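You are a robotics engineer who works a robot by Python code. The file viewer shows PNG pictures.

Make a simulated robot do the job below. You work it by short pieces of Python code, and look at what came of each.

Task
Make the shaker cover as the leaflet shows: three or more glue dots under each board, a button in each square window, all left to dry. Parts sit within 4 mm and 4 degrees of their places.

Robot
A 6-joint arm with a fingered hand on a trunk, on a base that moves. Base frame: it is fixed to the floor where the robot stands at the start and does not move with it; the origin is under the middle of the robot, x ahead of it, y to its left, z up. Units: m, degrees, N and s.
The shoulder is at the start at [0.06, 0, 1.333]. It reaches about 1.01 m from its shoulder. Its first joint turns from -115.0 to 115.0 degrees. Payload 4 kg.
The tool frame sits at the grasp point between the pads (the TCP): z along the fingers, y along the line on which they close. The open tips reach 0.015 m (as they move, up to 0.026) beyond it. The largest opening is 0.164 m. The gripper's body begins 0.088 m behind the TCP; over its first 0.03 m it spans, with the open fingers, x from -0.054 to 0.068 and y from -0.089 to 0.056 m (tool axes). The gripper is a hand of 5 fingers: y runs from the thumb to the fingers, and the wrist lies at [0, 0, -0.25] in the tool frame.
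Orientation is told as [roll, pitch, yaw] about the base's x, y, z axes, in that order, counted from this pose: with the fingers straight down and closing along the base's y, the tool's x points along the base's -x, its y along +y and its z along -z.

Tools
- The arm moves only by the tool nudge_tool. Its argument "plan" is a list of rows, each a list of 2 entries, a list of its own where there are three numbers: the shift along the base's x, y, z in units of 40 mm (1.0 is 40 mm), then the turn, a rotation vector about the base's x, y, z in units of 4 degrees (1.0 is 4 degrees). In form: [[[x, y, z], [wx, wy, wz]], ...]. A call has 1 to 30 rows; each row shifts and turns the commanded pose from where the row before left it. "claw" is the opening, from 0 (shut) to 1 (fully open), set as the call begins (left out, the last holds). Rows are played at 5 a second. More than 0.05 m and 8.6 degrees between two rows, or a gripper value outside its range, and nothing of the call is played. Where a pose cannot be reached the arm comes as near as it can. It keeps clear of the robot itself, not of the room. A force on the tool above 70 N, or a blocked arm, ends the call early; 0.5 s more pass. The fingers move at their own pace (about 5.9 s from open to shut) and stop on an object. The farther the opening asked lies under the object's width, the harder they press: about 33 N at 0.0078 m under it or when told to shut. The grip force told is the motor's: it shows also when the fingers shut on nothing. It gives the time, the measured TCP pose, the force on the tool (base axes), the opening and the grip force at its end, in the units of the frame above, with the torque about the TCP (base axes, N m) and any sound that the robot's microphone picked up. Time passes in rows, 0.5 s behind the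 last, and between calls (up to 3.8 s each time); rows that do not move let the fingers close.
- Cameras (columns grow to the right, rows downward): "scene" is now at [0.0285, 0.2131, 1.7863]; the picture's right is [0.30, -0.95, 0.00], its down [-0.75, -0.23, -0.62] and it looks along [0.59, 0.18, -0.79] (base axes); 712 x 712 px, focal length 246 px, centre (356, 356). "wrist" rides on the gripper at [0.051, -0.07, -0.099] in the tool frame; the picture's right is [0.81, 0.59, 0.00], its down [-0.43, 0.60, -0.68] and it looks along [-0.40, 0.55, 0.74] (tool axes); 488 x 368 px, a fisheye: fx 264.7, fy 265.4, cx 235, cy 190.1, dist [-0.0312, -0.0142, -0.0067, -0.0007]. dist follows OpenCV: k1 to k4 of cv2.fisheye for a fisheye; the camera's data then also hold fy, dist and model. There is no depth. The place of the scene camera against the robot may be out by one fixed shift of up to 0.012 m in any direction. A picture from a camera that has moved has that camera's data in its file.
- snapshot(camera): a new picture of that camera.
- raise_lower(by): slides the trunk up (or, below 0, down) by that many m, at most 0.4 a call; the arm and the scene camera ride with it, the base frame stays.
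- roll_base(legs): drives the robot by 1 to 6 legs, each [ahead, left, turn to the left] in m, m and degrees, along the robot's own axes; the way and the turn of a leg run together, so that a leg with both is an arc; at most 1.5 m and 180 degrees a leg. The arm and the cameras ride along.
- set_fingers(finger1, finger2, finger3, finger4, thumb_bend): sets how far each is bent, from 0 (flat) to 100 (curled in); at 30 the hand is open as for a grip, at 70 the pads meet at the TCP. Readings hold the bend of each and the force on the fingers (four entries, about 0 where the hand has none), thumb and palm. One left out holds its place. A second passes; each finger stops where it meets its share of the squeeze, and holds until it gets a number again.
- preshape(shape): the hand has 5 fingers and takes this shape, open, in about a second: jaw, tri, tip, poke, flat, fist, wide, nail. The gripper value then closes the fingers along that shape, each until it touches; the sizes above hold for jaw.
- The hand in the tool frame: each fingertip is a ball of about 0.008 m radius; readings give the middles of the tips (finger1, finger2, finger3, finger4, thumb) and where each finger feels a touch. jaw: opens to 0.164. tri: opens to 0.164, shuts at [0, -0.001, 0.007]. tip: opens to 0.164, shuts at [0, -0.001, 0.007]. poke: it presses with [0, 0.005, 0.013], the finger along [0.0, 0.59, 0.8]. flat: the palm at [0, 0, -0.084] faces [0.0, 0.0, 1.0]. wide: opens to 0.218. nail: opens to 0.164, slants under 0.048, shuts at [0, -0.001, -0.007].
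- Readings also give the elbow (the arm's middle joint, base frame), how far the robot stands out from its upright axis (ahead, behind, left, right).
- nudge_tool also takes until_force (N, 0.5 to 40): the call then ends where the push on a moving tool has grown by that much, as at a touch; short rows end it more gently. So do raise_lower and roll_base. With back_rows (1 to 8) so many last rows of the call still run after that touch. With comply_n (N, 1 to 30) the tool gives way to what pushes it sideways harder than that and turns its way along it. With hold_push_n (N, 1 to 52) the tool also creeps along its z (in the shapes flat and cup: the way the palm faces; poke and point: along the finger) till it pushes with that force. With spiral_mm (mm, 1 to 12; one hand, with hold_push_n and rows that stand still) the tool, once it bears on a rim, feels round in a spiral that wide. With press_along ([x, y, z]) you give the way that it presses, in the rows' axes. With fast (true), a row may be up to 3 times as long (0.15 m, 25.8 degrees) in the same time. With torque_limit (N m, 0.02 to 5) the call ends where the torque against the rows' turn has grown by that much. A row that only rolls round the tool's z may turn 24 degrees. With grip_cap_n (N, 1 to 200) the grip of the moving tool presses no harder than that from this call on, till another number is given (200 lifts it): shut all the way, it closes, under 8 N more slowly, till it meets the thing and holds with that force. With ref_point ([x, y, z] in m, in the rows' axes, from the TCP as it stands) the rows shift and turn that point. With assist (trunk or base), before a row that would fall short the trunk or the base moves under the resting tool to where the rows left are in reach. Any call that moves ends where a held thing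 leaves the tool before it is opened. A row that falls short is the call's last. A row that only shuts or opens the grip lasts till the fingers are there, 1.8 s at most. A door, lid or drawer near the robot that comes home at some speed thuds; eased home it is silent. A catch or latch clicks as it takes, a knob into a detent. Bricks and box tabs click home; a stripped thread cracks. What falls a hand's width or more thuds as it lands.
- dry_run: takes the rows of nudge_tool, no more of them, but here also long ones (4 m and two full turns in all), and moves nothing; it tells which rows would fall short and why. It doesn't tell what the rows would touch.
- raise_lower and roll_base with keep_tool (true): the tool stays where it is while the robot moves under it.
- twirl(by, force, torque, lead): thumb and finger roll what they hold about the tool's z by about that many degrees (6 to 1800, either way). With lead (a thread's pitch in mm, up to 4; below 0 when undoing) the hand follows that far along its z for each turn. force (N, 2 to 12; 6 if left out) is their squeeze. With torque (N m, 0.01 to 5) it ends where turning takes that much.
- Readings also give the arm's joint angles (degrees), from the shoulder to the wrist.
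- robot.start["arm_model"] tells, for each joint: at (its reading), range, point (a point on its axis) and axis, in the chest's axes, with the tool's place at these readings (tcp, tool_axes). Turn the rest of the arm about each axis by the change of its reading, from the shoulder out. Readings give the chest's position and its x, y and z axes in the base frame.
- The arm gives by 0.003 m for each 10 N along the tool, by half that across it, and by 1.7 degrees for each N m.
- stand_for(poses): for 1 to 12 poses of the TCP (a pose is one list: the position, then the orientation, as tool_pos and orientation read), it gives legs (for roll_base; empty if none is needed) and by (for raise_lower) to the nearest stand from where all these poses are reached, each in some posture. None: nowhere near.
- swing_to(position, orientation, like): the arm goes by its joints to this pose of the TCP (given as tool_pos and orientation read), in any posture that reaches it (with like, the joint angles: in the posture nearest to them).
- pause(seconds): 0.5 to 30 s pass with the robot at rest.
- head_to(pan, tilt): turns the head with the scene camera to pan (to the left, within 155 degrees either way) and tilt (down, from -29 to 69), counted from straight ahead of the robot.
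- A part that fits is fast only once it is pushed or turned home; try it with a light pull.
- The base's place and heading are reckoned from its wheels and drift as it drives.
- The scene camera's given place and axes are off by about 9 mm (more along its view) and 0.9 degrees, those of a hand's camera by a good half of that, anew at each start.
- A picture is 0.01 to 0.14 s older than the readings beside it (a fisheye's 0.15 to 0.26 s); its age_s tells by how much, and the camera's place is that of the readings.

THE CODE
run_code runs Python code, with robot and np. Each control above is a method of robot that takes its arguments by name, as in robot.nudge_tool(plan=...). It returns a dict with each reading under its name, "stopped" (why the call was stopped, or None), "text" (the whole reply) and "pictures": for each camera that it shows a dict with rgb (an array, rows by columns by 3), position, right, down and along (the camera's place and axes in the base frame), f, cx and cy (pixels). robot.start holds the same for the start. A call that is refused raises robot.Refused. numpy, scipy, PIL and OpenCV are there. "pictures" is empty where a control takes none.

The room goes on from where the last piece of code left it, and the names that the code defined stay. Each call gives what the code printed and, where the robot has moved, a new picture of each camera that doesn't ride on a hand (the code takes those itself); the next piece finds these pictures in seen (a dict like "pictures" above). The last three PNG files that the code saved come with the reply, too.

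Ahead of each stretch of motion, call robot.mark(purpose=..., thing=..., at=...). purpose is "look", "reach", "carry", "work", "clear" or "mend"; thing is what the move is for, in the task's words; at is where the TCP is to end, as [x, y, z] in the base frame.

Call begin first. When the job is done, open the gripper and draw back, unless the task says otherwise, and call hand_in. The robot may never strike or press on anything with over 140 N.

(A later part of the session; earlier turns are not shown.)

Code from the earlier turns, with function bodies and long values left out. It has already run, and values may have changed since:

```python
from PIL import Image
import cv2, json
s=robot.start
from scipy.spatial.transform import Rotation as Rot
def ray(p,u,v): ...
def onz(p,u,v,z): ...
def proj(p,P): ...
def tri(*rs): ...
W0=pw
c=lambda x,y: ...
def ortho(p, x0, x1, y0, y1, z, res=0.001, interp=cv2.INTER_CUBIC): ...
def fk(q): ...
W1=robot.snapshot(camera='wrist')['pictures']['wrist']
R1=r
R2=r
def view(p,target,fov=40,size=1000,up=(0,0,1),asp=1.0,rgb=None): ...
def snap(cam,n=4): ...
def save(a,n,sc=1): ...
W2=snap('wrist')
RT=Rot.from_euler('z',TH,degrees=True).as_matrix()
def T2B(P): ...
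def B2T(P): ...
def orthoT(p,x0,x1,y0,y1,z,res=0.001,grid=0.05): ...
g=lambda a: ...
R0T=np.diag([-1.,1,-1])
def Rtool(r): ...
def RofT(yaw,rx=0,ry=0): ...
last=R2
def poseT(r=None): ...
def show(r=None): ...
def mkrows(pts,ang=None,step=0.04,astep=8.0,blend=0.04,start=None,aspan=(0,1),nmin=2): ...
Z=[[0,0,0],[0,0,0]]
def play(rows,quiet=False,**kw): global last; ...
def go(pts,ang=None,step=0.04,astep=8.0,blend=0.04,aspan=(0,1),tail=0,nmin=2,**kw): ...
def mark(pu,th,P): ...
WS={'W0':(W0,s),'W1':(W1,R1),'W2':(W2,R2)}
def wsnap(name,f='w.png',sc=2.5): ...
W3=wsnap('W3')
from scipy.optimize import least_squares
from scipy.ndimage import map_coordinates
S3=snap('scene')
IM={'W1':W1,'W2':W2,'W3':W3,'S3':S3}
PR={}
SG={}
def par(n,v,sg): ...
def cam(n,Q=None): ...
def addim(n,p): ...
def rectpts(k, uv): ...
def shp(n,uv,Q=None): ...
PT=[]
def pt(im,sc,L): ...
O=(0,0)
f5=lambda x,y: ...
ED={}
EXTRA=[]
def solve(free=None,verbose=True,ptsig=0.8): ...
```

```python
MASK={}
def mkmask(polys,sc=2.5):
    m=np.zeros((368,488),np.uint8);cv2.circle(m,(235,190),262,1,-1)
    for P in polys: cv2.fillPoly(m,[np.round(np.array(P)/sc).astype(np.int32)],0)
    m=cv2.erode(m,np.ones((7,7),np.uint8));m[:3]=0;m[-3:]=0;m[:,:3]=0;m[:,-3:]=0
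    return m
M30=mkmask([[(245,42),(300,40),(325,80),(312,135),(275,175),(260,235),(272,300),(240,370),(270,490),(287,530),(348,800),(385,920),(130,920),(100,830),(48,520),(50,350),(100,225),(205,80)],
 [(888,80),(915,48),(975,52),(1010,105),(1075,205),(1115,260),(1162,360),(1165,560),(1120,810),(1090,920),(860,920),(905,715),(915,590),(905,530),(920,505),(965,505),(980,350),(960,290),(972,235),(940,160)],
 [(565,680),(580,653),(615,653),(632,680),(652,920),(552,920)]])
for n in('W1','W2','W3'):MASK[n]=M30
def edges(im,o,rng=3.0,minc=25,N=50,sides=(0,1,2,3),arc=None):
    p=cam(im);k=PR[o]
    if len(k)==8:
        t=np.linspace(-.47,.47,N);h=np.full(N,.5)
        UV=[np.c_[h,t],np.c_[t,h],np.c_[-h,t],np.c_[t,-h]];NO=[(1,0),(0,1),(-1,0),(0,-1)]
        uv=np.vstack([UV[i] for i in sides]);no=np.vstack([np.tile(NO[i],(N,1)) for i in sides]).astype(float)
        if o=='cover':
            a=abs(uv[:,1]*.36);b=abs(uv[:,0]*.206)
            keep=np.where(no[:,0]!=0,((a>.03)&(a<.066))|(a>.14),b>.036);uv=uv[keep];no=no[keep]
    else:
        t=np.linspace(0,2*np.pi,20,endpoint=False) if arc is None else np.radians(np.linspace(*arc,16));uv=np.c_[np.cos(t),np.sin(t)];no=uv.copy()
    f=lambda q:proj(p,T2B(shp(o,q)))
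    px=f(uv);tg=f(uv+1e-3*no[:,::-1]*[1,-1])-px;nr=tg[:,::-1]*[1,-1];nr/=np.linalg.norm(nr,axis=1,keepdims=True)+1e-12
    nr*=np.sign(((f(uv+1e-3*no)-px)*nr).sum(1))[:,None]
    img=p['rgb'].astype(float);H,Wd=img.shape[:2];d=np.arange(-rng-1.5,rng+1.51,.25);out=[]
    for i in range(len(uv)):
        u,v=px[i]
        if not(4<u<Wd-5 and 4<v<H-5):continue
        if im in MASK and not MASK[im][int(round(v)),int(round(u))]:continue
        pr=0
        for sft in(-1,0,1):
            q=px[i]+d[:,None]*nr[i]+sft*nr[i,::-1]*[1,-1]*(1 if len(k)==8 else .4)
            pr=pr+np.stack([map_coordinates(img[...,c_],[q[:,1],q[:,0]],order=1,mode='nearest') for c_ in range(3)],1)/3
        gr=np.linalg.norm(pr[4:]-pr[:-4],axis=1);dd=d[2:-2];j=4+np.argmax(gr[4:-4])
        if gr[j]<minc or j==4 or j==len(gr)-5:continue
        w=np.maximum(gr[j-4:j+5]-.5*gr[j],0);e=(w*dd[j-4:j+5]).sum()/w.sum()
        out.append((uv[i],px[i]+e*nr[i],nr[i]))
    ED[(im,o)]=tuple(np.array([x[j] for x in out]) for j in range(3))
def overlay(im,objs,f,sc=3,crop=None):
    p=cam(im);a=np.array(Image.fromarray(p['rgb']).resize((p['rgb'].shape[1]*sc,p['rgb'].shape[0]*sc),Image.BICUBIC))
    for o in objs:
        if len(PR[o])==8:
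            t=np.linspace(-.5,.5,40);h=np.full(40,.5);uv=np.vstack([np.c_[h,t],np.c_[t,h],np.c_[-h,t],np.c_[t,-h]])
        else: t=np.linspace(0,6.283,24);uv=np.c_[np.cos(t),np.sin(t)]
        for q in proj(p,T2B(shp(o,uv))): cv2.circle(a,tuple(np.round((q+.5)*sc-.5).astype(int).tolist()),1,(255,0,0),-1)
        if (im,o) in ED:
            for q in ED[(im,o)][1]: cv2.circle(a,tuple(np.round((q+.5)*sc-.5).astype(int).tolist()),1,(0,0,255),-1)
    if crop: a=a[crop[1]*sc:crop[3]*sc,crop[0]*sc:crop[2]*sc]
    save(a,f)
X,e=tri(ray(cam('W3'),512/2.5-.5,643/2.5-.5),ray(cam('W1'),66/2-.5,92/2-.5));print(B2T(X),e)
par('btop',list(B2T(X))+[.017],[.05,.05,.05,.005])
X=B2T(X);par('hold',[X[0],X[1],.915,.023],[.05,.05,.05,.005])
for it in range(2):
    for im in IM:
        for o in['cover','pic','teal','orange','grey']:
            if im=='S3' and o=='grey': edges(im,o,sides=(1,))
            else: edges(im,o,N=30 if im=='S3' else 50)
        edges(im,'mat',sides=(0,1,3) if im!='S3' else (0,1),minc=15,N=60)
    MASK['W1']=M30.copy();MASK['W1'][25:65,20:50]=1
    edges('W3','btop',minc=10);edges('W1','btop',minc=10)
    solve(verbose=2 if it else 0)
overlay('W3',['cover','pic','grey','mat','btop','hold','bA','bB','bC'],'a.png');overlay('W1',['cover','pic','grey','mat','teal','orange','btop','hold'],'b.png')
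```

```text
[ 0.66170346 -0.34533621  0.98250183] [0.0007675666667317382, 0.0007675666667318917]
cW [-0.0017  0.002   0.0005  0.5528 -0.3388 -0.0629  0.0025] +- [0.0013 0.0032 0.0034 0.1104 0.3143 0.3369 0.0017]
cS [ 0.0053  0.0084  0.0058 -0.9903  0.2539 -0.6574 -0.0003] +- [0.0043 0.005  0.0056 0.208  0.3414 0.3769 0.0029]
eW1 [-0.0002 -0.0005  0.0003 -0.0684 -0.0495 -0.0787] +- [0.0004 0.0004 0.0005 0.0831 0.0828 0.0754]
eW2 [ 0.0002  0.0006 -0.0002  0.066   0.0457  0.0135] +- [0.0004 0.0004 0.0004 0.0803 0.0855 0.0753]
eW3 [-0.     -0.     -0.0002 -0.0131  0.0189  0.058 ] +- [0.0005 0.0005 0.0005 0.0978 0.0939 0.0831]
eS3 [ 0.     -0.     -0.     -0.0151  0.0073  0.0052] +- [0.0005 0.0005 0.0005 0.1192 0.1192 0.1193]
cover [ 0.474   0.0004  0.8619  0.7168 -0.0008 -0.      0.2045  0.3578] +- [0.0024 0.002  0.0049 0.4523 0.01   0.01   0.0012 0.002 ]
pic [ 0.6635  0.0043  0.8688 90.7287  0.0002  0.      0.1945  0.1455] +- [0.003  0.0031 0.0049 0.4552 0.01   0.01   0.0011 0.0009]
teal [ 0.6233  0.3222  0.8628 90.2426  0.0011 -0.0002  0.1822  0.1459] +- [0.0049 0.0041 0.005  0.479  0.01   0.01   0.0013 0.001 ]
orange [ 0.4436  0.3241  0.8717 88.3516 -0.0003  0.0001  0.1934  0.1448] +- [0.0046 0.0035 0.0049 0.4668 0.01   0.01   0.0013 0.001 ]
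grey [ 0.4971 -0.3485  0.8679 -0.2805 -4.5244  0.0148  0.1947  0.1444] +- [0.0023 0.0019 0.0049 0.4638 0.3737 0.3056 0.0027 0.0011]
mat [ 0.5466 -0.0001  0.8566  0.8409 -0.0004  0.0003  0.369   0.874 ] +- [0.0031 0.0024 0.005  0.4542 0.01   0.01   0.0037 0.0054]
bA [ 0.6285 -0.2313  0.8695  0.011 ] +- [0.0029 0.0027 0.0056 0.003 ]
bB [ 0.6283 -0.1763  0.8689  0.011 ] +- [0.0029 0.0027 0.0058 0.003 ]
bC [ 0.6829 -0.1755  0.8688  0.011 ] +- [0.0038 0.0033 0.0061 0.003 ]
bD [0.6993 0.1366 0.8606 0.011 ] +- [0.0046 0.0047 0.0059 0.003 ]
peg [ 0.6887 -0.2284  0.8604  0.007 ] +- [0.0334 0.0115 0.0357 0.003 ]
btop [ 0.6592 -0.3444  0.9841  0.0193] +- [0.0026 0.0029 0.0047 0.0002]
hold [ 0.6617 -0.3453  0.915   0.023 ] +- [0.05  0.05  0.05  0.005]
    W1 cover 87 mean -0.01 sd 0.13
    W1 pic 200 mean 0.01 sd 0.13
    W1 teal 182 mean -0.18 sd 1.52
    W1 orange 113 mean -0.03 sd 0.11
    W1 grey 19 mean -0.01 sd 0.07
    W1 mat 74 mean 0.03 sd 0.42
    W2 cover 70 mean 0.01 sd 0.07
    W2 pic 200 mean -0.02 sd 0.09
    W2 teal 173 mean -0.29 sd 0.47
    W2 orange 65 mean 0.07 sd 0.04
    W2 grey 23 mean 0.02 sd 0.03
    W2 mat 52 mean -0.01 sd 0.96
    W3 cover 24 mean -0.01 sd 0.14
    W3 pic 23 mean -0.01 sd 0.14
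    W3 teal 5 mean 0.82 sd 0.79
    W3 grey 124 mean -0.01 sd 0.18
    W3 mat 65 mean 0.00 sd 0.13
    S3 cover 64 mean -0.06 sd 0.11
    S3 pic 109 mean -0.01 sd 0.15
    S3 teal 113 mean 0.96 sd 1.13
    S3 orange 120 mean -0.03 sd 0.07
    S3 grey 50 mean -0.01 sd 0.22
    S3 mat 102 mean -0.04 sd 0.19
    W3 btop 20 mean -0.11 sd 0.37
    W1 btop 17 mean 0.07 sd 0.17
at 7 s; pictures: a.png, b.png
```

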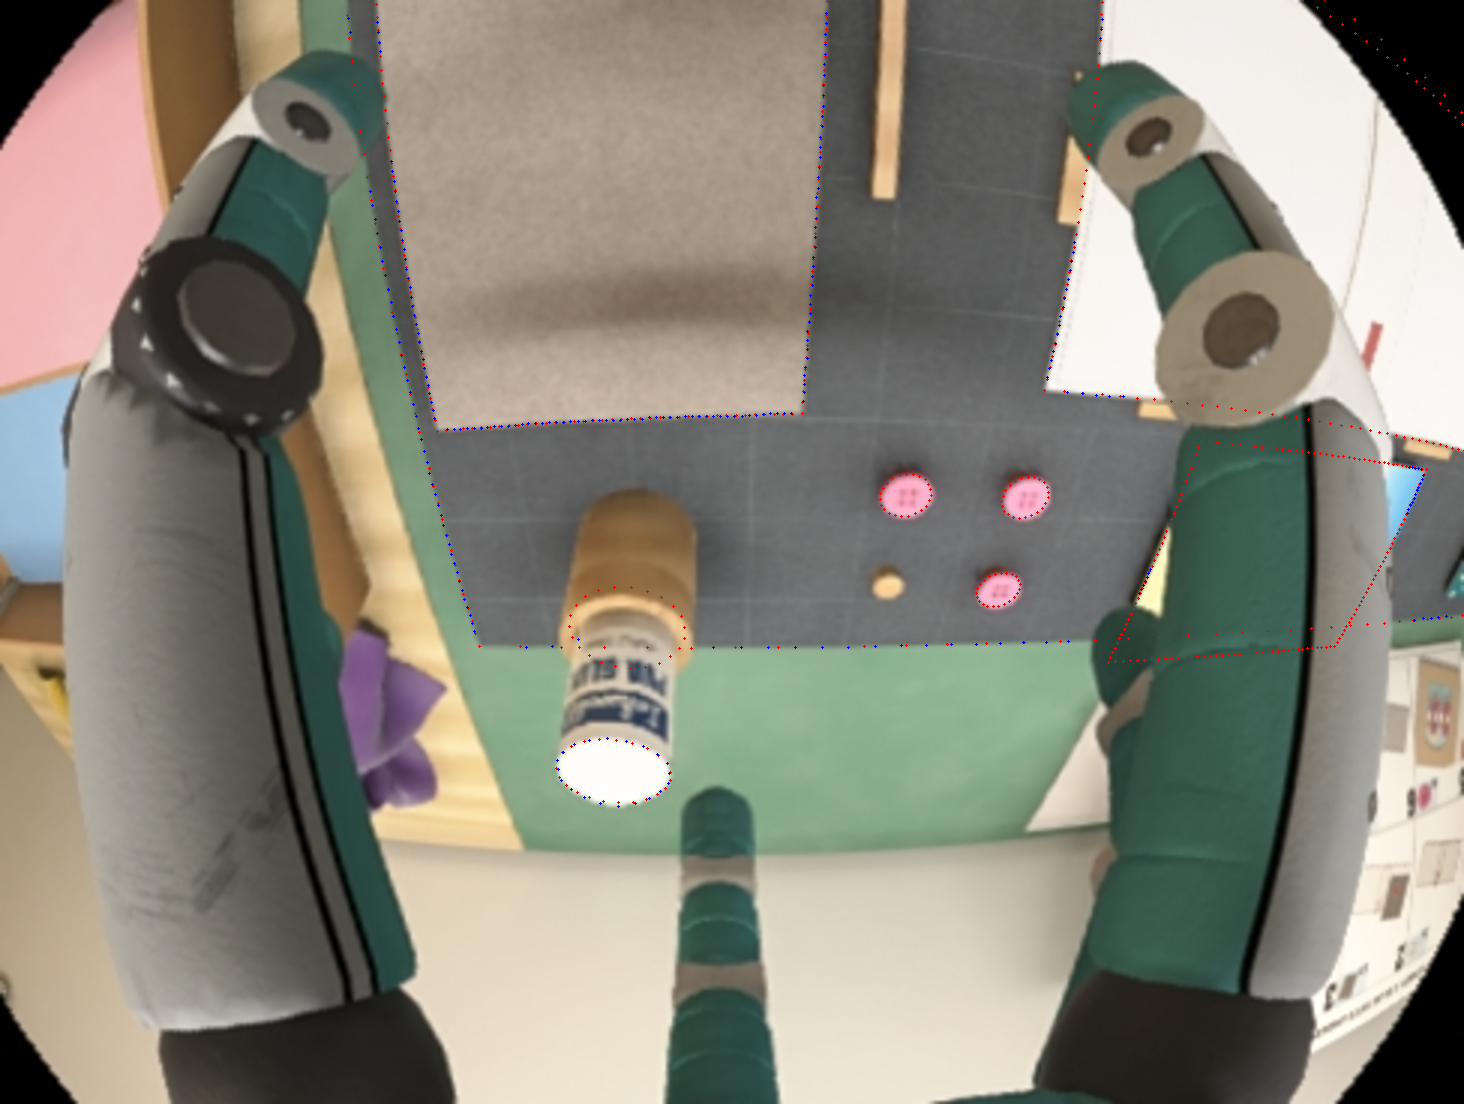

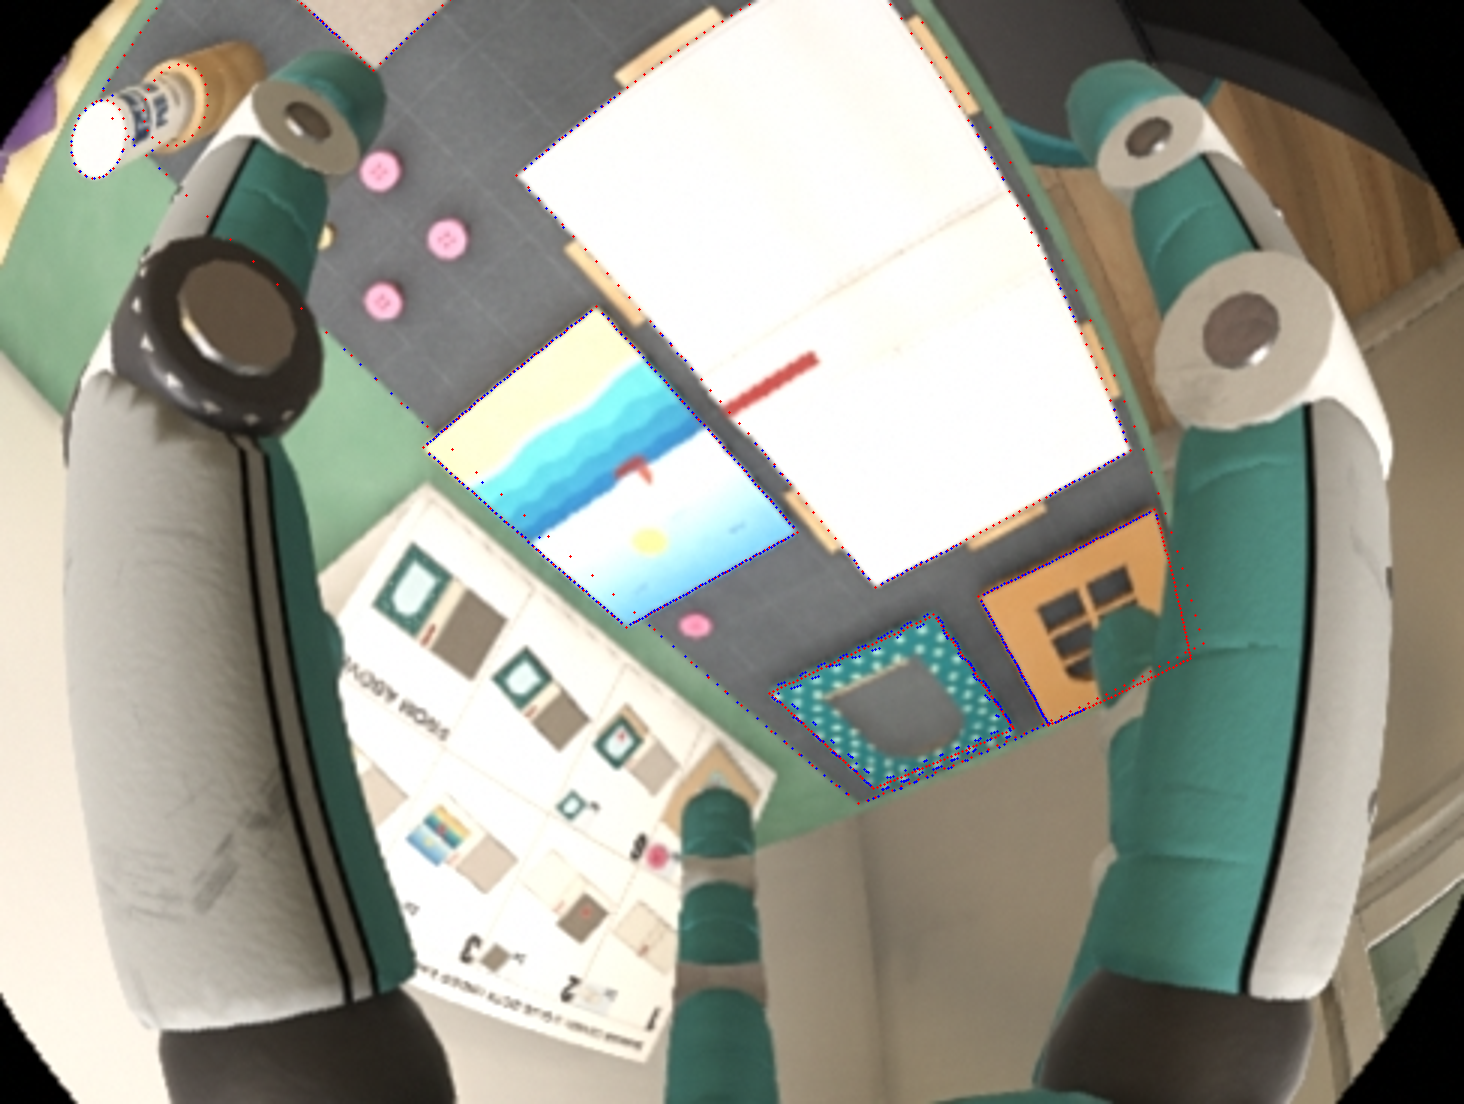

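```python
mark('reach','glue bottle',[0.66,-0.3445,0.965])
go([[0.66,-0.3445,1.04],[0.66,-0.3445,0.965]],-54,step=0.022,blend=0.03,claw=0.42)
W4=wsnap('W4')
print(last['fingertips'],last['joint angles'])
```

```text
t 10.2 P [ 0.6591 -0.3441  0.9662] ang [-54.1   0.3  -0. ] F [-0.1, -0.2, -0.9] M [-0.02, 0.02, -0.02] open 0.0682 gf 0.1 ff [0.0, 0.1, 0.1, 0.0, 0.0, 0.0] bend [53.0, 53.0, 53.0, 53.0, 53.0] stop None
   ["joints allow a turn about the tool's z of: [230.0, -100.0]"]
[[0.0407, -0.0132, 0.0068], [0.025, 0.0334, 0.0076], [-0.0249, 0.0347, 0.0065], [-0.0408, -0.013, 0.0071], [-0.0003, -0.0418, 0.0068]] [30.1, 56.8, 0.0, 62.7, 0.3, 60.4, -66.2]
at 10 s; pictures: scene, w.png
```

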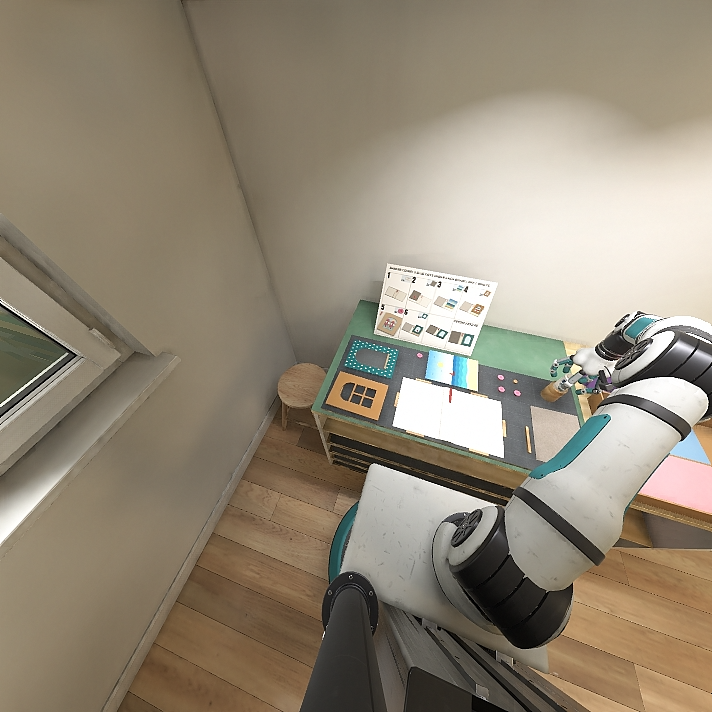

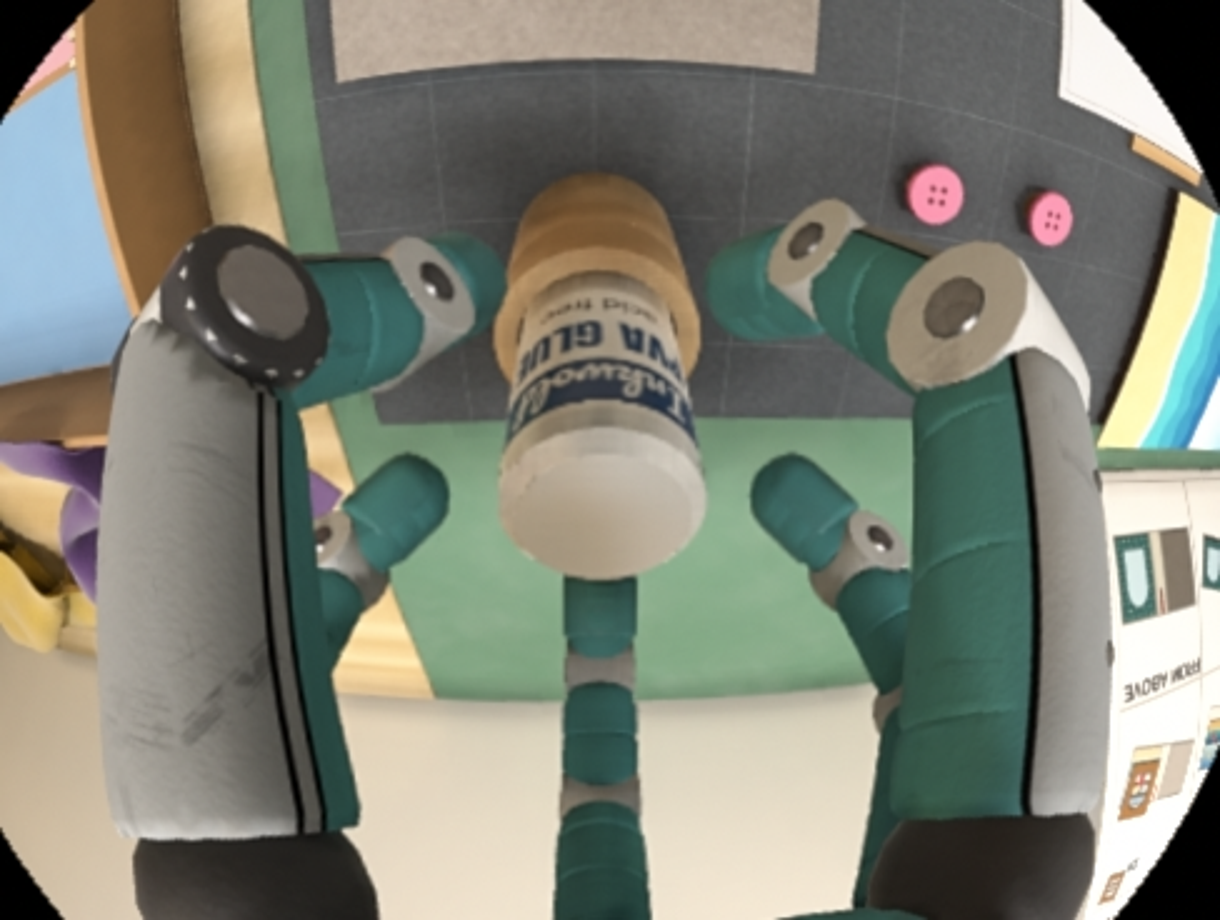

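```python
addim('W4',W4)
M53=mkmask([[(215,222),(300,250),(400,232),(480,232),(510,265),(500,325),(440,365),(305,410),(315,505),(400,450),(450,475),(445,525),(390,590),(340,650),(380,920),(110,920),(95,500),(110,370)],
 [(702,290),(720,240),(830,195),(880,230),(990,238),(1040,270),(1092,370),(1115,650),(1095,920),(860,920),(880,680),(810,590),(745,500),(770,452),(815,452),(905,520),(912,390),(830,340),(740,342)],
 [(560,575),(640,575),(645,920),(552,920)]])
MASK['W4']=M53
TIPOBS=[]
def tipobs(im,r,L,sc=2.5):
    for i,px in L: TIPOBS.append((im,np.array(r['tool_pos'])+Rtool(r)@np.array(r['fingertips'][i]),np.array(px)/sc-.5))
tipobs('W4',last,[(1,(788,490)),(3,(412,490))])
def ftip(Q):
    Q2={'cW':Q['cW']};return np.concatenate([(proj(cam(im,Q2),P)[0]-px)/1.2 for im,P,px in TIPOBS])
print(ftip(PR)*1.2)
EXTRA[:]=[ftip]
for k in [k for k in ED if k[1]=='teal']: del ED[k]
PR['hold']=np.array([.6605,-.3445,.921,.026])
pt('W4',2.5,[('bA',O,(937,195.5)),('bB',O,(1052,219))])
for it in range(2):
    for o in['cover','pic','grey']: edges('W4',o,rng=4)
    edges('W4','mat',sides=(0,3),minc=15,N=80,rng=4)
    edges('W4','hold',arc=(70,290),minc=8);edges('W3','hold',arc=(70,290),minc=8);edges('W2','hold',arc=(50,240),minc=8)
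    solve(verbose=it*2)
overlay('W4',['cover','pic','grey','mat','btop','hold','bA','bB','bC'],'a.png');print(ftip(PR)*1.2)
```

```text
[-1.74523739 -6.15185522  4.24834287 -3.99010213]
cW [-0.0015 -0.0008  0.0057  0.5397 -0.1449 -0.1741  0.0009] +- [0.0005 0.0005 0.0012 0.1028 0.1267 0.1316 0.0015]
cS [-0.0008  0.0089  0.0046 -1.1572  0.1918 -0.7683  0.0003] +- [0.0036 0.0032 0.0038 0.2043 0.2373 0.1864 0.0029]
eW1 [-0.0001 -0.0005  0.0006 -0.0514 -0.0571 -0.0624] +- [0.0004 0.0004 0.0004 0.0791 0.0792 0.0706]
eW2 [ 0.0002  0.0006 -0.0006  0.0669  0.0503  0.0017] +- [0.0004 0.0004 0.0004 0.0779 0.0835 0.0706]
eW3 [-0.0002 -0.0003 -0.0009 -0.072   0.0895  0.0398] +- [0.0004 0.0004 0.0004 0.0791 0.0844 0.0718]
eS3 [-0.     -0.     -0.     -0.0166  0.0091  0.007 ] +- [0.0005 0.0005 0.0005 0.1192 0.1192 0.1192]
cover [ 0.4737  0.0039  0.8533  0.9119 -0.0003  0.0002  0.2066  0.3615] +- [0.0011 0.0012 0.0017 0.1642 0.01   0.01   0.0007 0.0013]
pic [ 0.665   0.0083  0.8604 90.8946  0.0004  0.0002  0.1965  0.1468] +- [0.0014 0.0013 0.0017 0.1741 0.01   0.01   0.0007 0.0006]
teal [ 0.6192  0.327   0.8599 90.83   -0.     -0.0001  0.1949  0.1447] +- [0.0025 0.003  0.0026 0.6178 0.01   0.01   0.0027 0.0021]
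orange [ 0.442   0.3305  0.8635 88.5442 -0.0001  0.      0.1954  0.1457] +- [0.0018 0.0023 0.0018 0.2086 0.01   0.01   0.001  0.0008]
grey [ 0.4985 -0.3485  0.8591 -0.0737 -4.4914  0.2242  0.1967  0.1458] +- [0.0016 0.0006 0.0017 0.1717 0.3343 0.2662 0.0026 0.0006]
mat [0.5466 0.0036 0.8487 0.993  0.     0.0006 0.3717 0.8817] +- [0.002  0.0013 0.002  0.1694 0.01   0.01   0.0034 0.0034]
bA [ 0.6303 -0.2295  0.8618  0.011 ] +- [0.0014 0.0011 0.0023 0.003 ]
bB [ 0.6291 -0.1745  0.8621  0.011 ] +- [0.0014 0.0011 0.0022 0.003 ]
bC [ 0.6853 -0.1732  0.8601  0.011 ] +- [0.0032 0.0017 0.0041 0.003 ]
bD [0.7007 0.142  0.8522 0.011 ] +- [0.0031 0.0033 0.0037 0.003 ]
peg [ 0.6858 -0.2285  0.8576  0.007 ] +- [0.0333 0.0112 0.0357 0.003 ]
btop [ 0.6621 -0.3439  0.9764  0.0195] +- [0.0015 0.0008 0.0015 0.0002]
hold [ 0.6625 -0.3443  0.9163  0.0261] +- [0.0013 0.0007 0.0015 0.0002]
eW4 [ 0.0001  0.0002  0.0009  0.0621 -0.0512 -0.0052] +- [0.0005 0.0004 0.0004 0.0868 0.097  0.08  ]
    W1 cover 87 mean -0.00 sd 0.11
    W1 pic 200 mean 0.03 sd 0.12
    W1 orange 113 mean -0.04 sd 0.09
    W1 grey 19 mean 0.00 sd 0.06
    W1 mat 74 mean -0.04 sd 0.33
    W2 cover 70 mean -0.03 sd 0.07
    W2 pic 200 mean -0.03 sd 0.09
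    W2 orange 65 mean 0.04 sd 0.05
    W2 grey 23 mean 0.08 sd 0.04
    W2 mat 52 mean -0.08 sd 0.98
    W3 cover 24 mean -0.00 sd 0.14
    W3 pic 23 mean -0.13 sd 0.05
    W3 grey 124 mean -0.04 sd 0.17
    W3 mat 65 mean -0.01 sd 0.12
    S3 cover 64 mean -0.00 sd 0.11
    S3 pic 109 mean 0.02 sd 0.17
    S3 orange 120 mean -0.00 sd 0.06
    S3 grey 50 mean 0.02 sd 0.21
    S3 mat 102 mean -0.01 sd 0.22
    W3 btop 20 mean -0.10 sd 0.34
    W1 btop 17 mean 0.07 sd 0.20
    W4 cover 10 mean -0.08 sd 0.06
    W4 pic 74 mean -0.01 sd 0.10
    W4 grey 60 mean 0.02 sd 0.14
    W4 mat 39 mean 0.04 sd 0.24
    W4 hold 13 mean 0.01 sd 0.23
    W3 hold 16 mean 0.04 sd 0.15
    W2 hold 6 mean -0.15 sd 0.18
[-0.42195271 -0.9723565   0.66071501  0.98723679]
at 10 s; pictures: a.png
```

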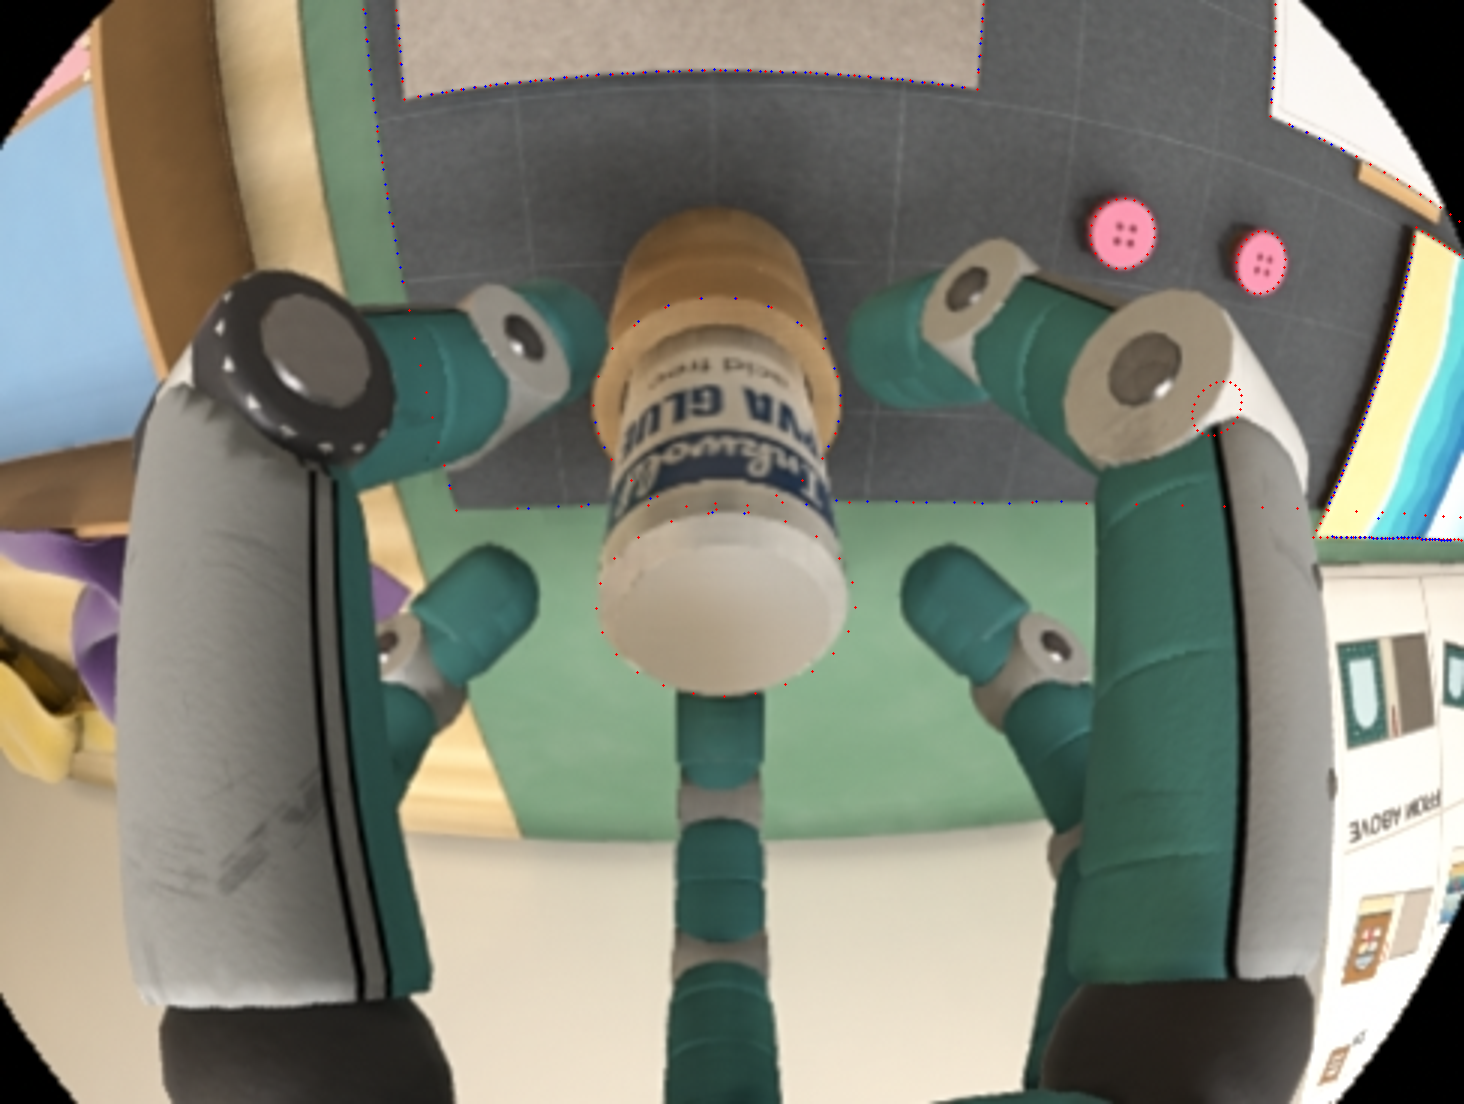

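```python
HB=np.array([0.6622,-0.3441,0.953])
mark('reach','glue bottle',HB)
go([HB],-54,step=0.01,claw=0.0,grip_cap_n=6,tail=8)
print(last['fingertips'])
W5=wsnap('W5')
```

```text
t 12.4 P [ 0.6634 -0.3439  0.951 ] ang [-54.1   0.2   0. ] F [-1.1, -2.4, 0.7] M [-0.02, 0.03, 0.01] open 0.0322 gf 5.9 ff [6.1, 6.0, 5.5, 5.1, 8.2, 0.0] bend [62.0, 61.0, 62.0, 62.0, 62.0] stop None
   ['mean force: [-0.71, -0.59, 0.53]', 'touch: [[0.0194, -0.006, 0.0072], [0.0115, 0.0157, 0.0066], [-0.011, 0.016, 0.0061], [-0.0166, -0.0055, 0.0053], [0.0007, -0.0194, 0.0065]]', "joints allow a turn about the tool's z of: [230.0, -100.0]"]
[[0.0245, -0.0076, 0.0065], [0.0151, 0.0211, 0.0064], [-0.0148, 0.021, 0.0067], [-0.0235, -0.0071, 0.0055], [0.0002, -0.0242, 0.0069]]
at 12 s; pictures: scene, w.png
```

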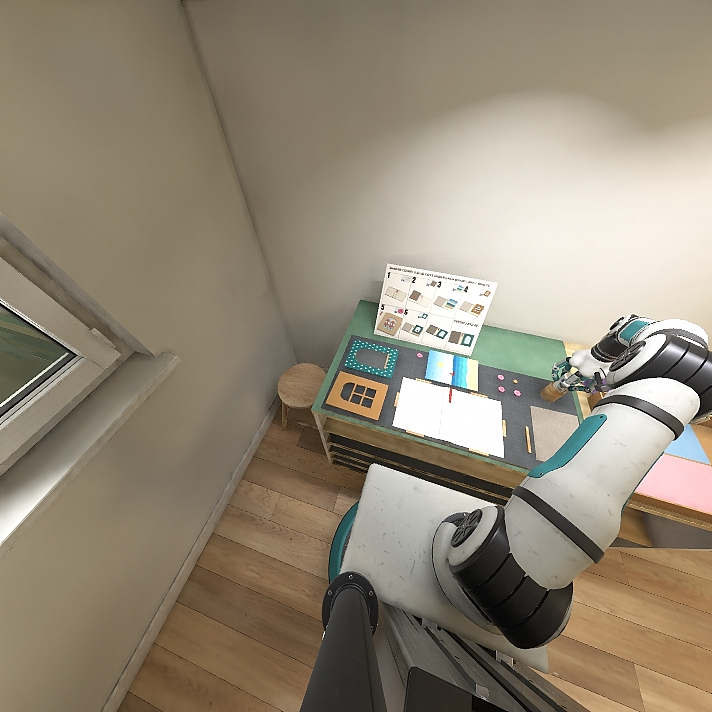

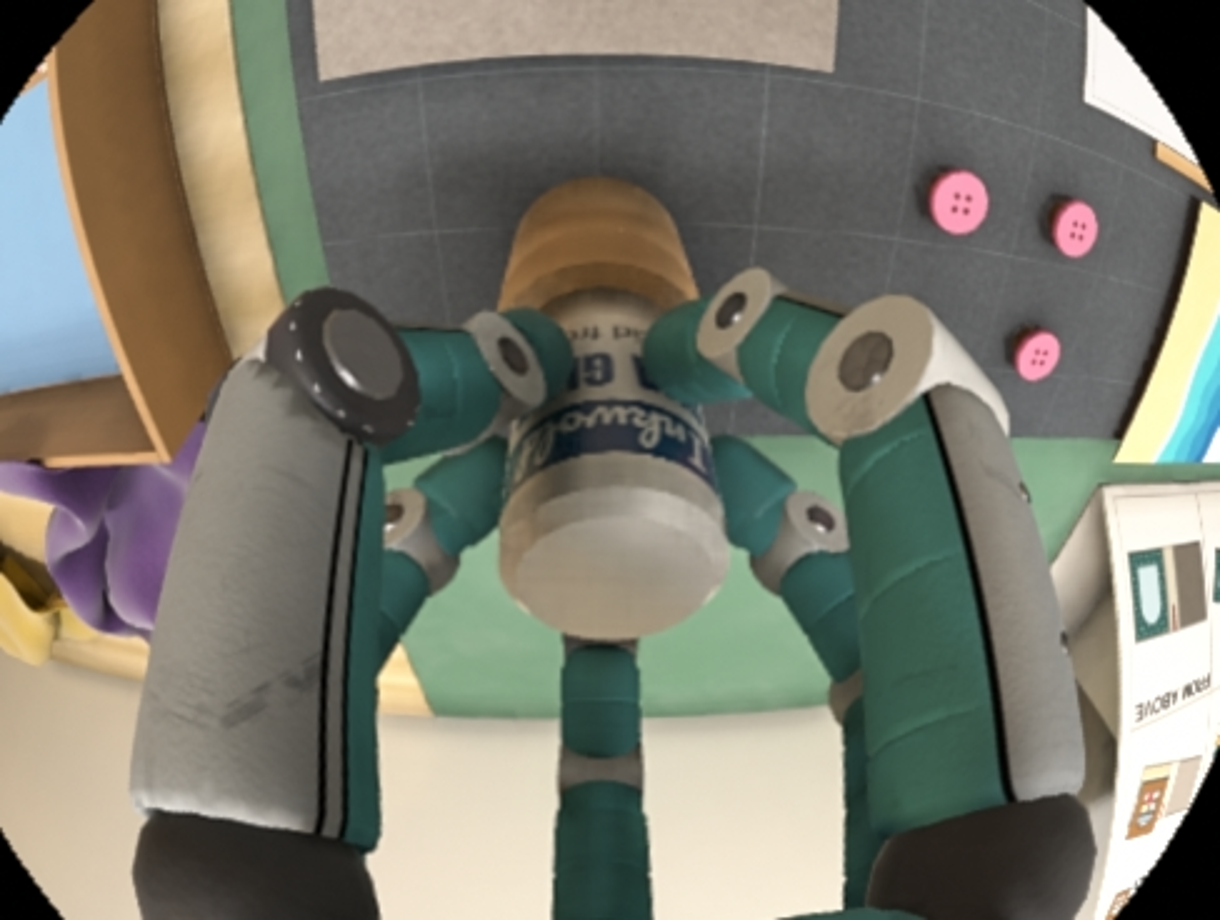

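```python
CMD=[np.array([0.6631,-0.3443,0.9515]),np.array([-54.,0,0])]
HBG=CMD[0].copy()
def go(pts,ang=None,step=0.04,astep=8.0,blend=0.04,aspan=(0,1),tail=0,nmin=2,head=0,**kw):
    rows=[Z]*head+mkrows(pts,ang,step,astep,blend,start=CMD,aspan=aspan,nmin=nmin)+[Z]*tail
    r=play(rows,**kw)
    if ang is not None: CMD[1]=np.array(list(np.atleast_1d(ang))+[0,0],float)[:3]
    CMD[0]=np.array(pts[-1],float) if not r['stopped'] else poseT(r)[0]
    return r
def cov(u,v,z):
    k=PR['cover'];a=np.radians(k[3]);return np.array([k[0]+u*np.cos(a)-v*np.sin(a),k[1]+u*np.sin(a)+v*np.cos(a),z])
P1=cov(0.065,0.1025-0.045,0.98)
mark('carry','glue bottle',P1)
go([[HBG[0],HBG[1],1.055],[0.58,-0.1,1.03],P1],-54,step=0.035,blend=0.025)
W6=wsnap('W6');S6=snap('scene')
save(view(S6,T2B(P1-[0,0,.05]),25,1000),'a.png')
```

```text
t 16.8 P [0.5378 0.062  0.9811] ang [-54.1   0.2  -0.1] F [0.0, 0.3, -1.6] M [0.01, 0.01, 0.02] open 0.0312 gf 6.2 ff [5.8, 6.8, 5.7, 4.1, 8.0, 0.0] bend [61.0, 61.0, 62.0, 62.0, 63.0] stop None
   ['touch: [[0.0194, -0.0061, 0.0071], [0.0134, 0.0165, 0.0072], [-0.01, 0.0157, 0.0075], [-0.017, -0.0052, 0.0064], [0.0014, -0.0184, 0.0074]]', "joints allow a turn about the tool's z of: [200.0, -140.0]"]
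at 17 s; pictures: scene, w.png, a.png
```

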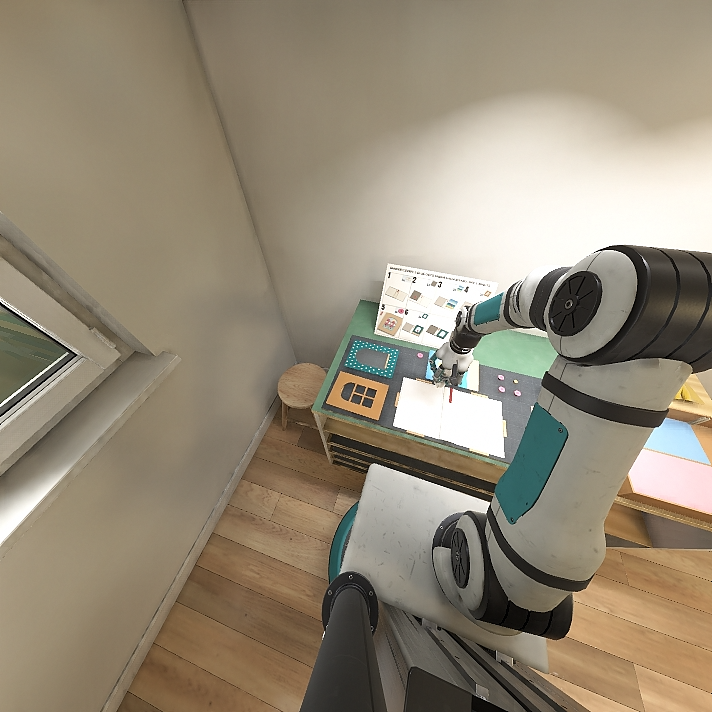

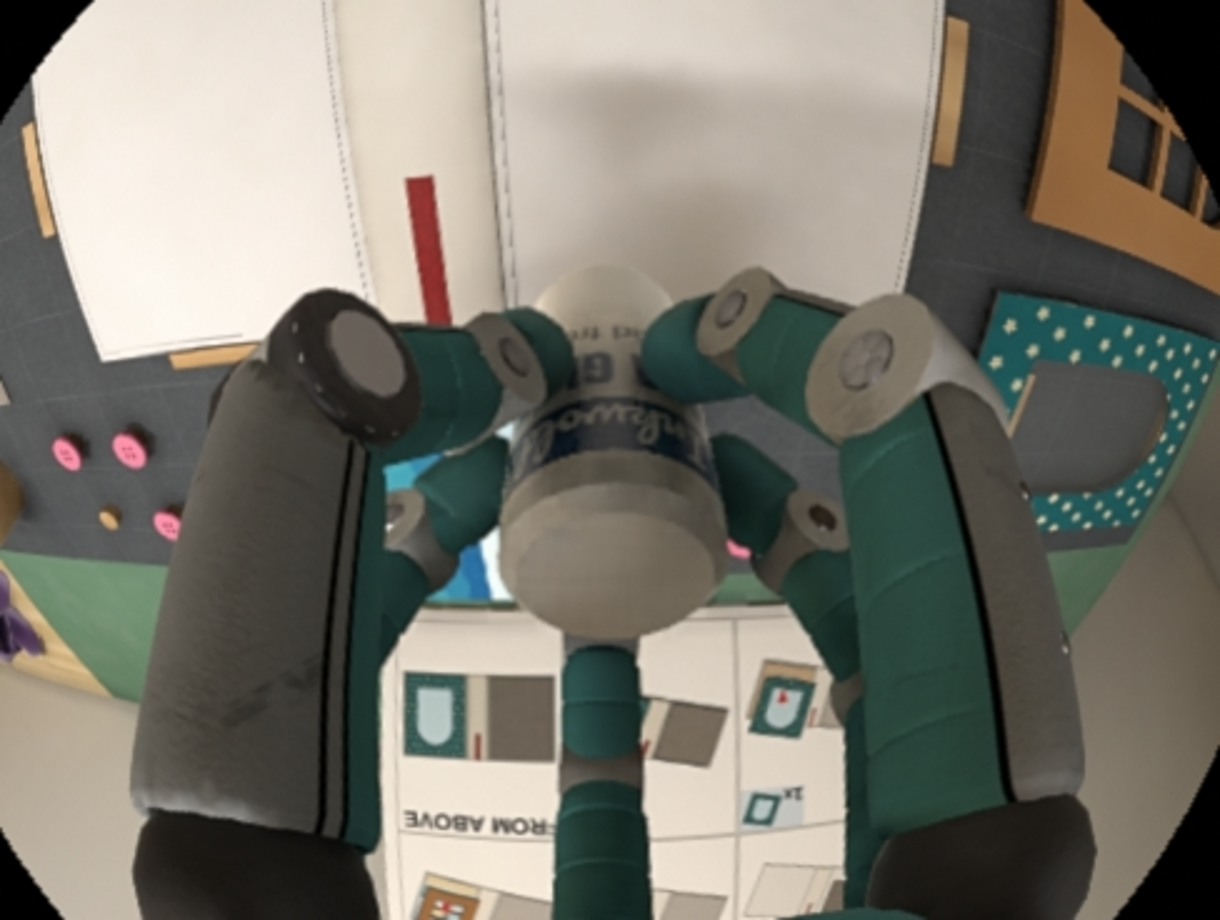

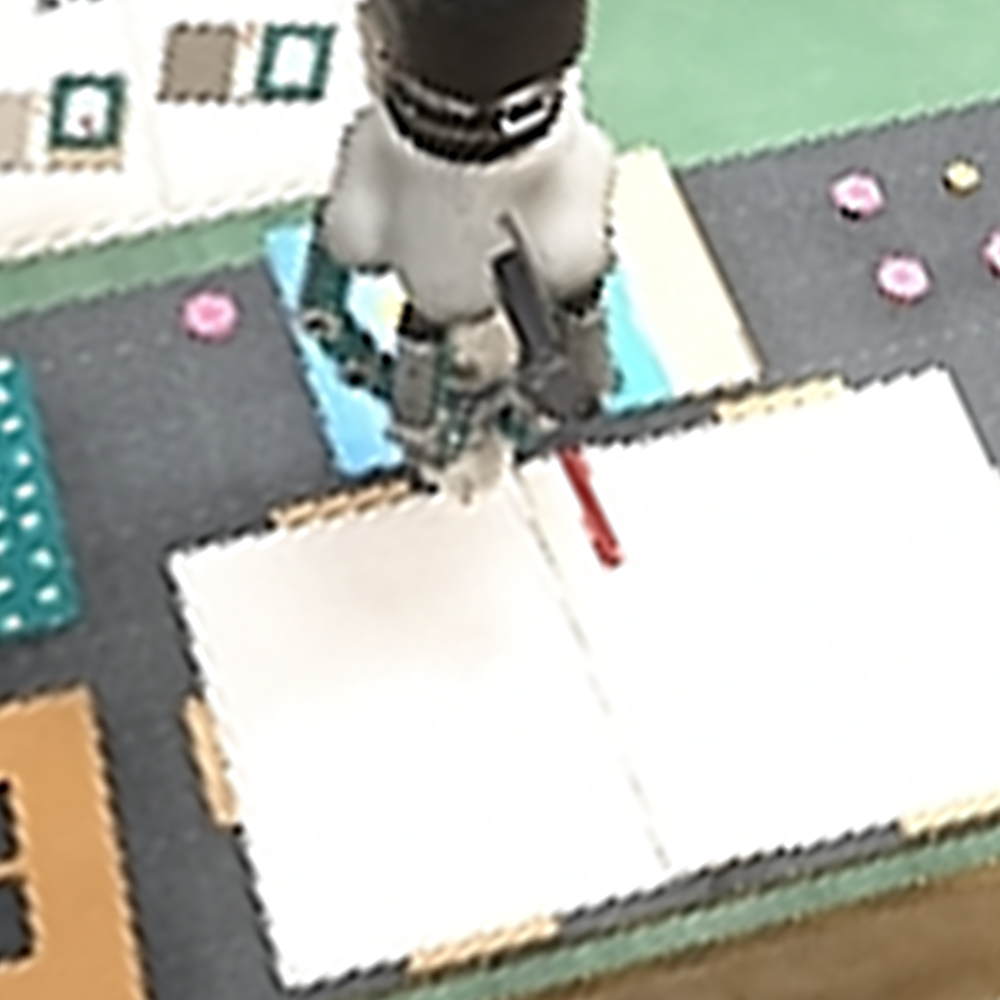

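```python
addim('S6',S6);addim('W6',W6)
P=P1.copy();P[2]=0.925
mark('work','glue dot on the left panel',P)
go([P],step=0.003,until_force=3.5)
W7=wsnap('W7');S7=snap('scene')
print(last['text'])
addim('S7',S7)
save(np.hstack([view(cam('S6'),T2B([P[0],P[1],.853]),18,700),view(cam('S7'),T2B([P[0],P[1],.853]),18,700)]),'a.png')
```

```text
t 20.6 P [0.5385 0.062  0.9411] ang [-54.1   0.2  -0.1] F [0.4, 0.2, 0.2] M [-0.03, 0.01, 0.02] open 0.0311 gf 6.3 ff [6.3, 6.5, 5.3, 4.2, 7.7, 0.1] bend [62.0, 61.0, 62.0, 62.0, 63.0] stop stopped in row 17: the force on the tool changed by as much as was asked; the commanded pose now lies on the row's line, as far along as the tool got
   ['touch: [[0.0187, -0.0052, 0.007], [0.0119, 0.0166, 0.0067], [-0.0108, 0.0161, 0.0067], [-0.0165, -0.0052, 0.0074], [-0.0005, -0.018, 0.0068]]', "joints allow a turn about the tool's z of: [200.0, -140.0]", "stopped in row 17: the force on the tool changed by as much as was asked; the commanded pose now lies on the row's line, as far along as the tool got"]
clock: 20.6
tool_pos: [0.642, 0.4655, 0.9411]
orientation: [0.2, 0.1, -38.5]
wrist_force: [0.4, 0.2, 0.2]
wrist_torque: [-0.03, 0.01, 0.02]
opening: 0.0311
gripper_force: 6.3
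shape: jaw
bend: [62.0, 61.0, 62.0, 62.0, 63.0]
finger forces: [6.3, 6.5, 5.3, 4.2, 7.7, 0.1]
fingertips: [[0.0245, -0.0076, 0.0065], [0.0151, 0.0211, 0.0064], [-0.0149, 0.02, 0.0065], [-0.0229, -0.0068, 0.0072], [0.0004, -0.023, 0.0069]]
touch: [[0.0187, -0.0052, 0.007], [0.0119, 0.0166, 0.0067], [-0.0108, 0.0161, 0.0067], [-0.0165, -0.0052, 0.0074], [-0.0005, -0.018, 0.0068]]
joint angles: [-7.2, 31.4, 0.0, 114.1, 0.4, 34.3, -29.0]
elbow: [0.4001, 0.3619, 1.5024]
joints allow a turn about the tool's z of: [200.0, -140.0]
trunk travel left (down, up): [-0.751, 0.239]
robot x, y, heading: [0.1399, 0.2609, 15.6]
stands out: [0.603, 0.325, 0.308, 0.308]
chest position: [0.1434, 0.264, 1.2227]
chest axes: [[0.9635, 0.2679, -0.0015], [-0.2679, 0.9635, -0.0011], [0.0012, 0.0015, 1.0]]
head pan, tilt: [17.3, 51.9]
stopped in row 17: the force on the tool changed by as much as was asked; the commanded pose now lies on the row's line, as far along as the tool got
at 21 s; pictures: scene, w.png, a.png
```

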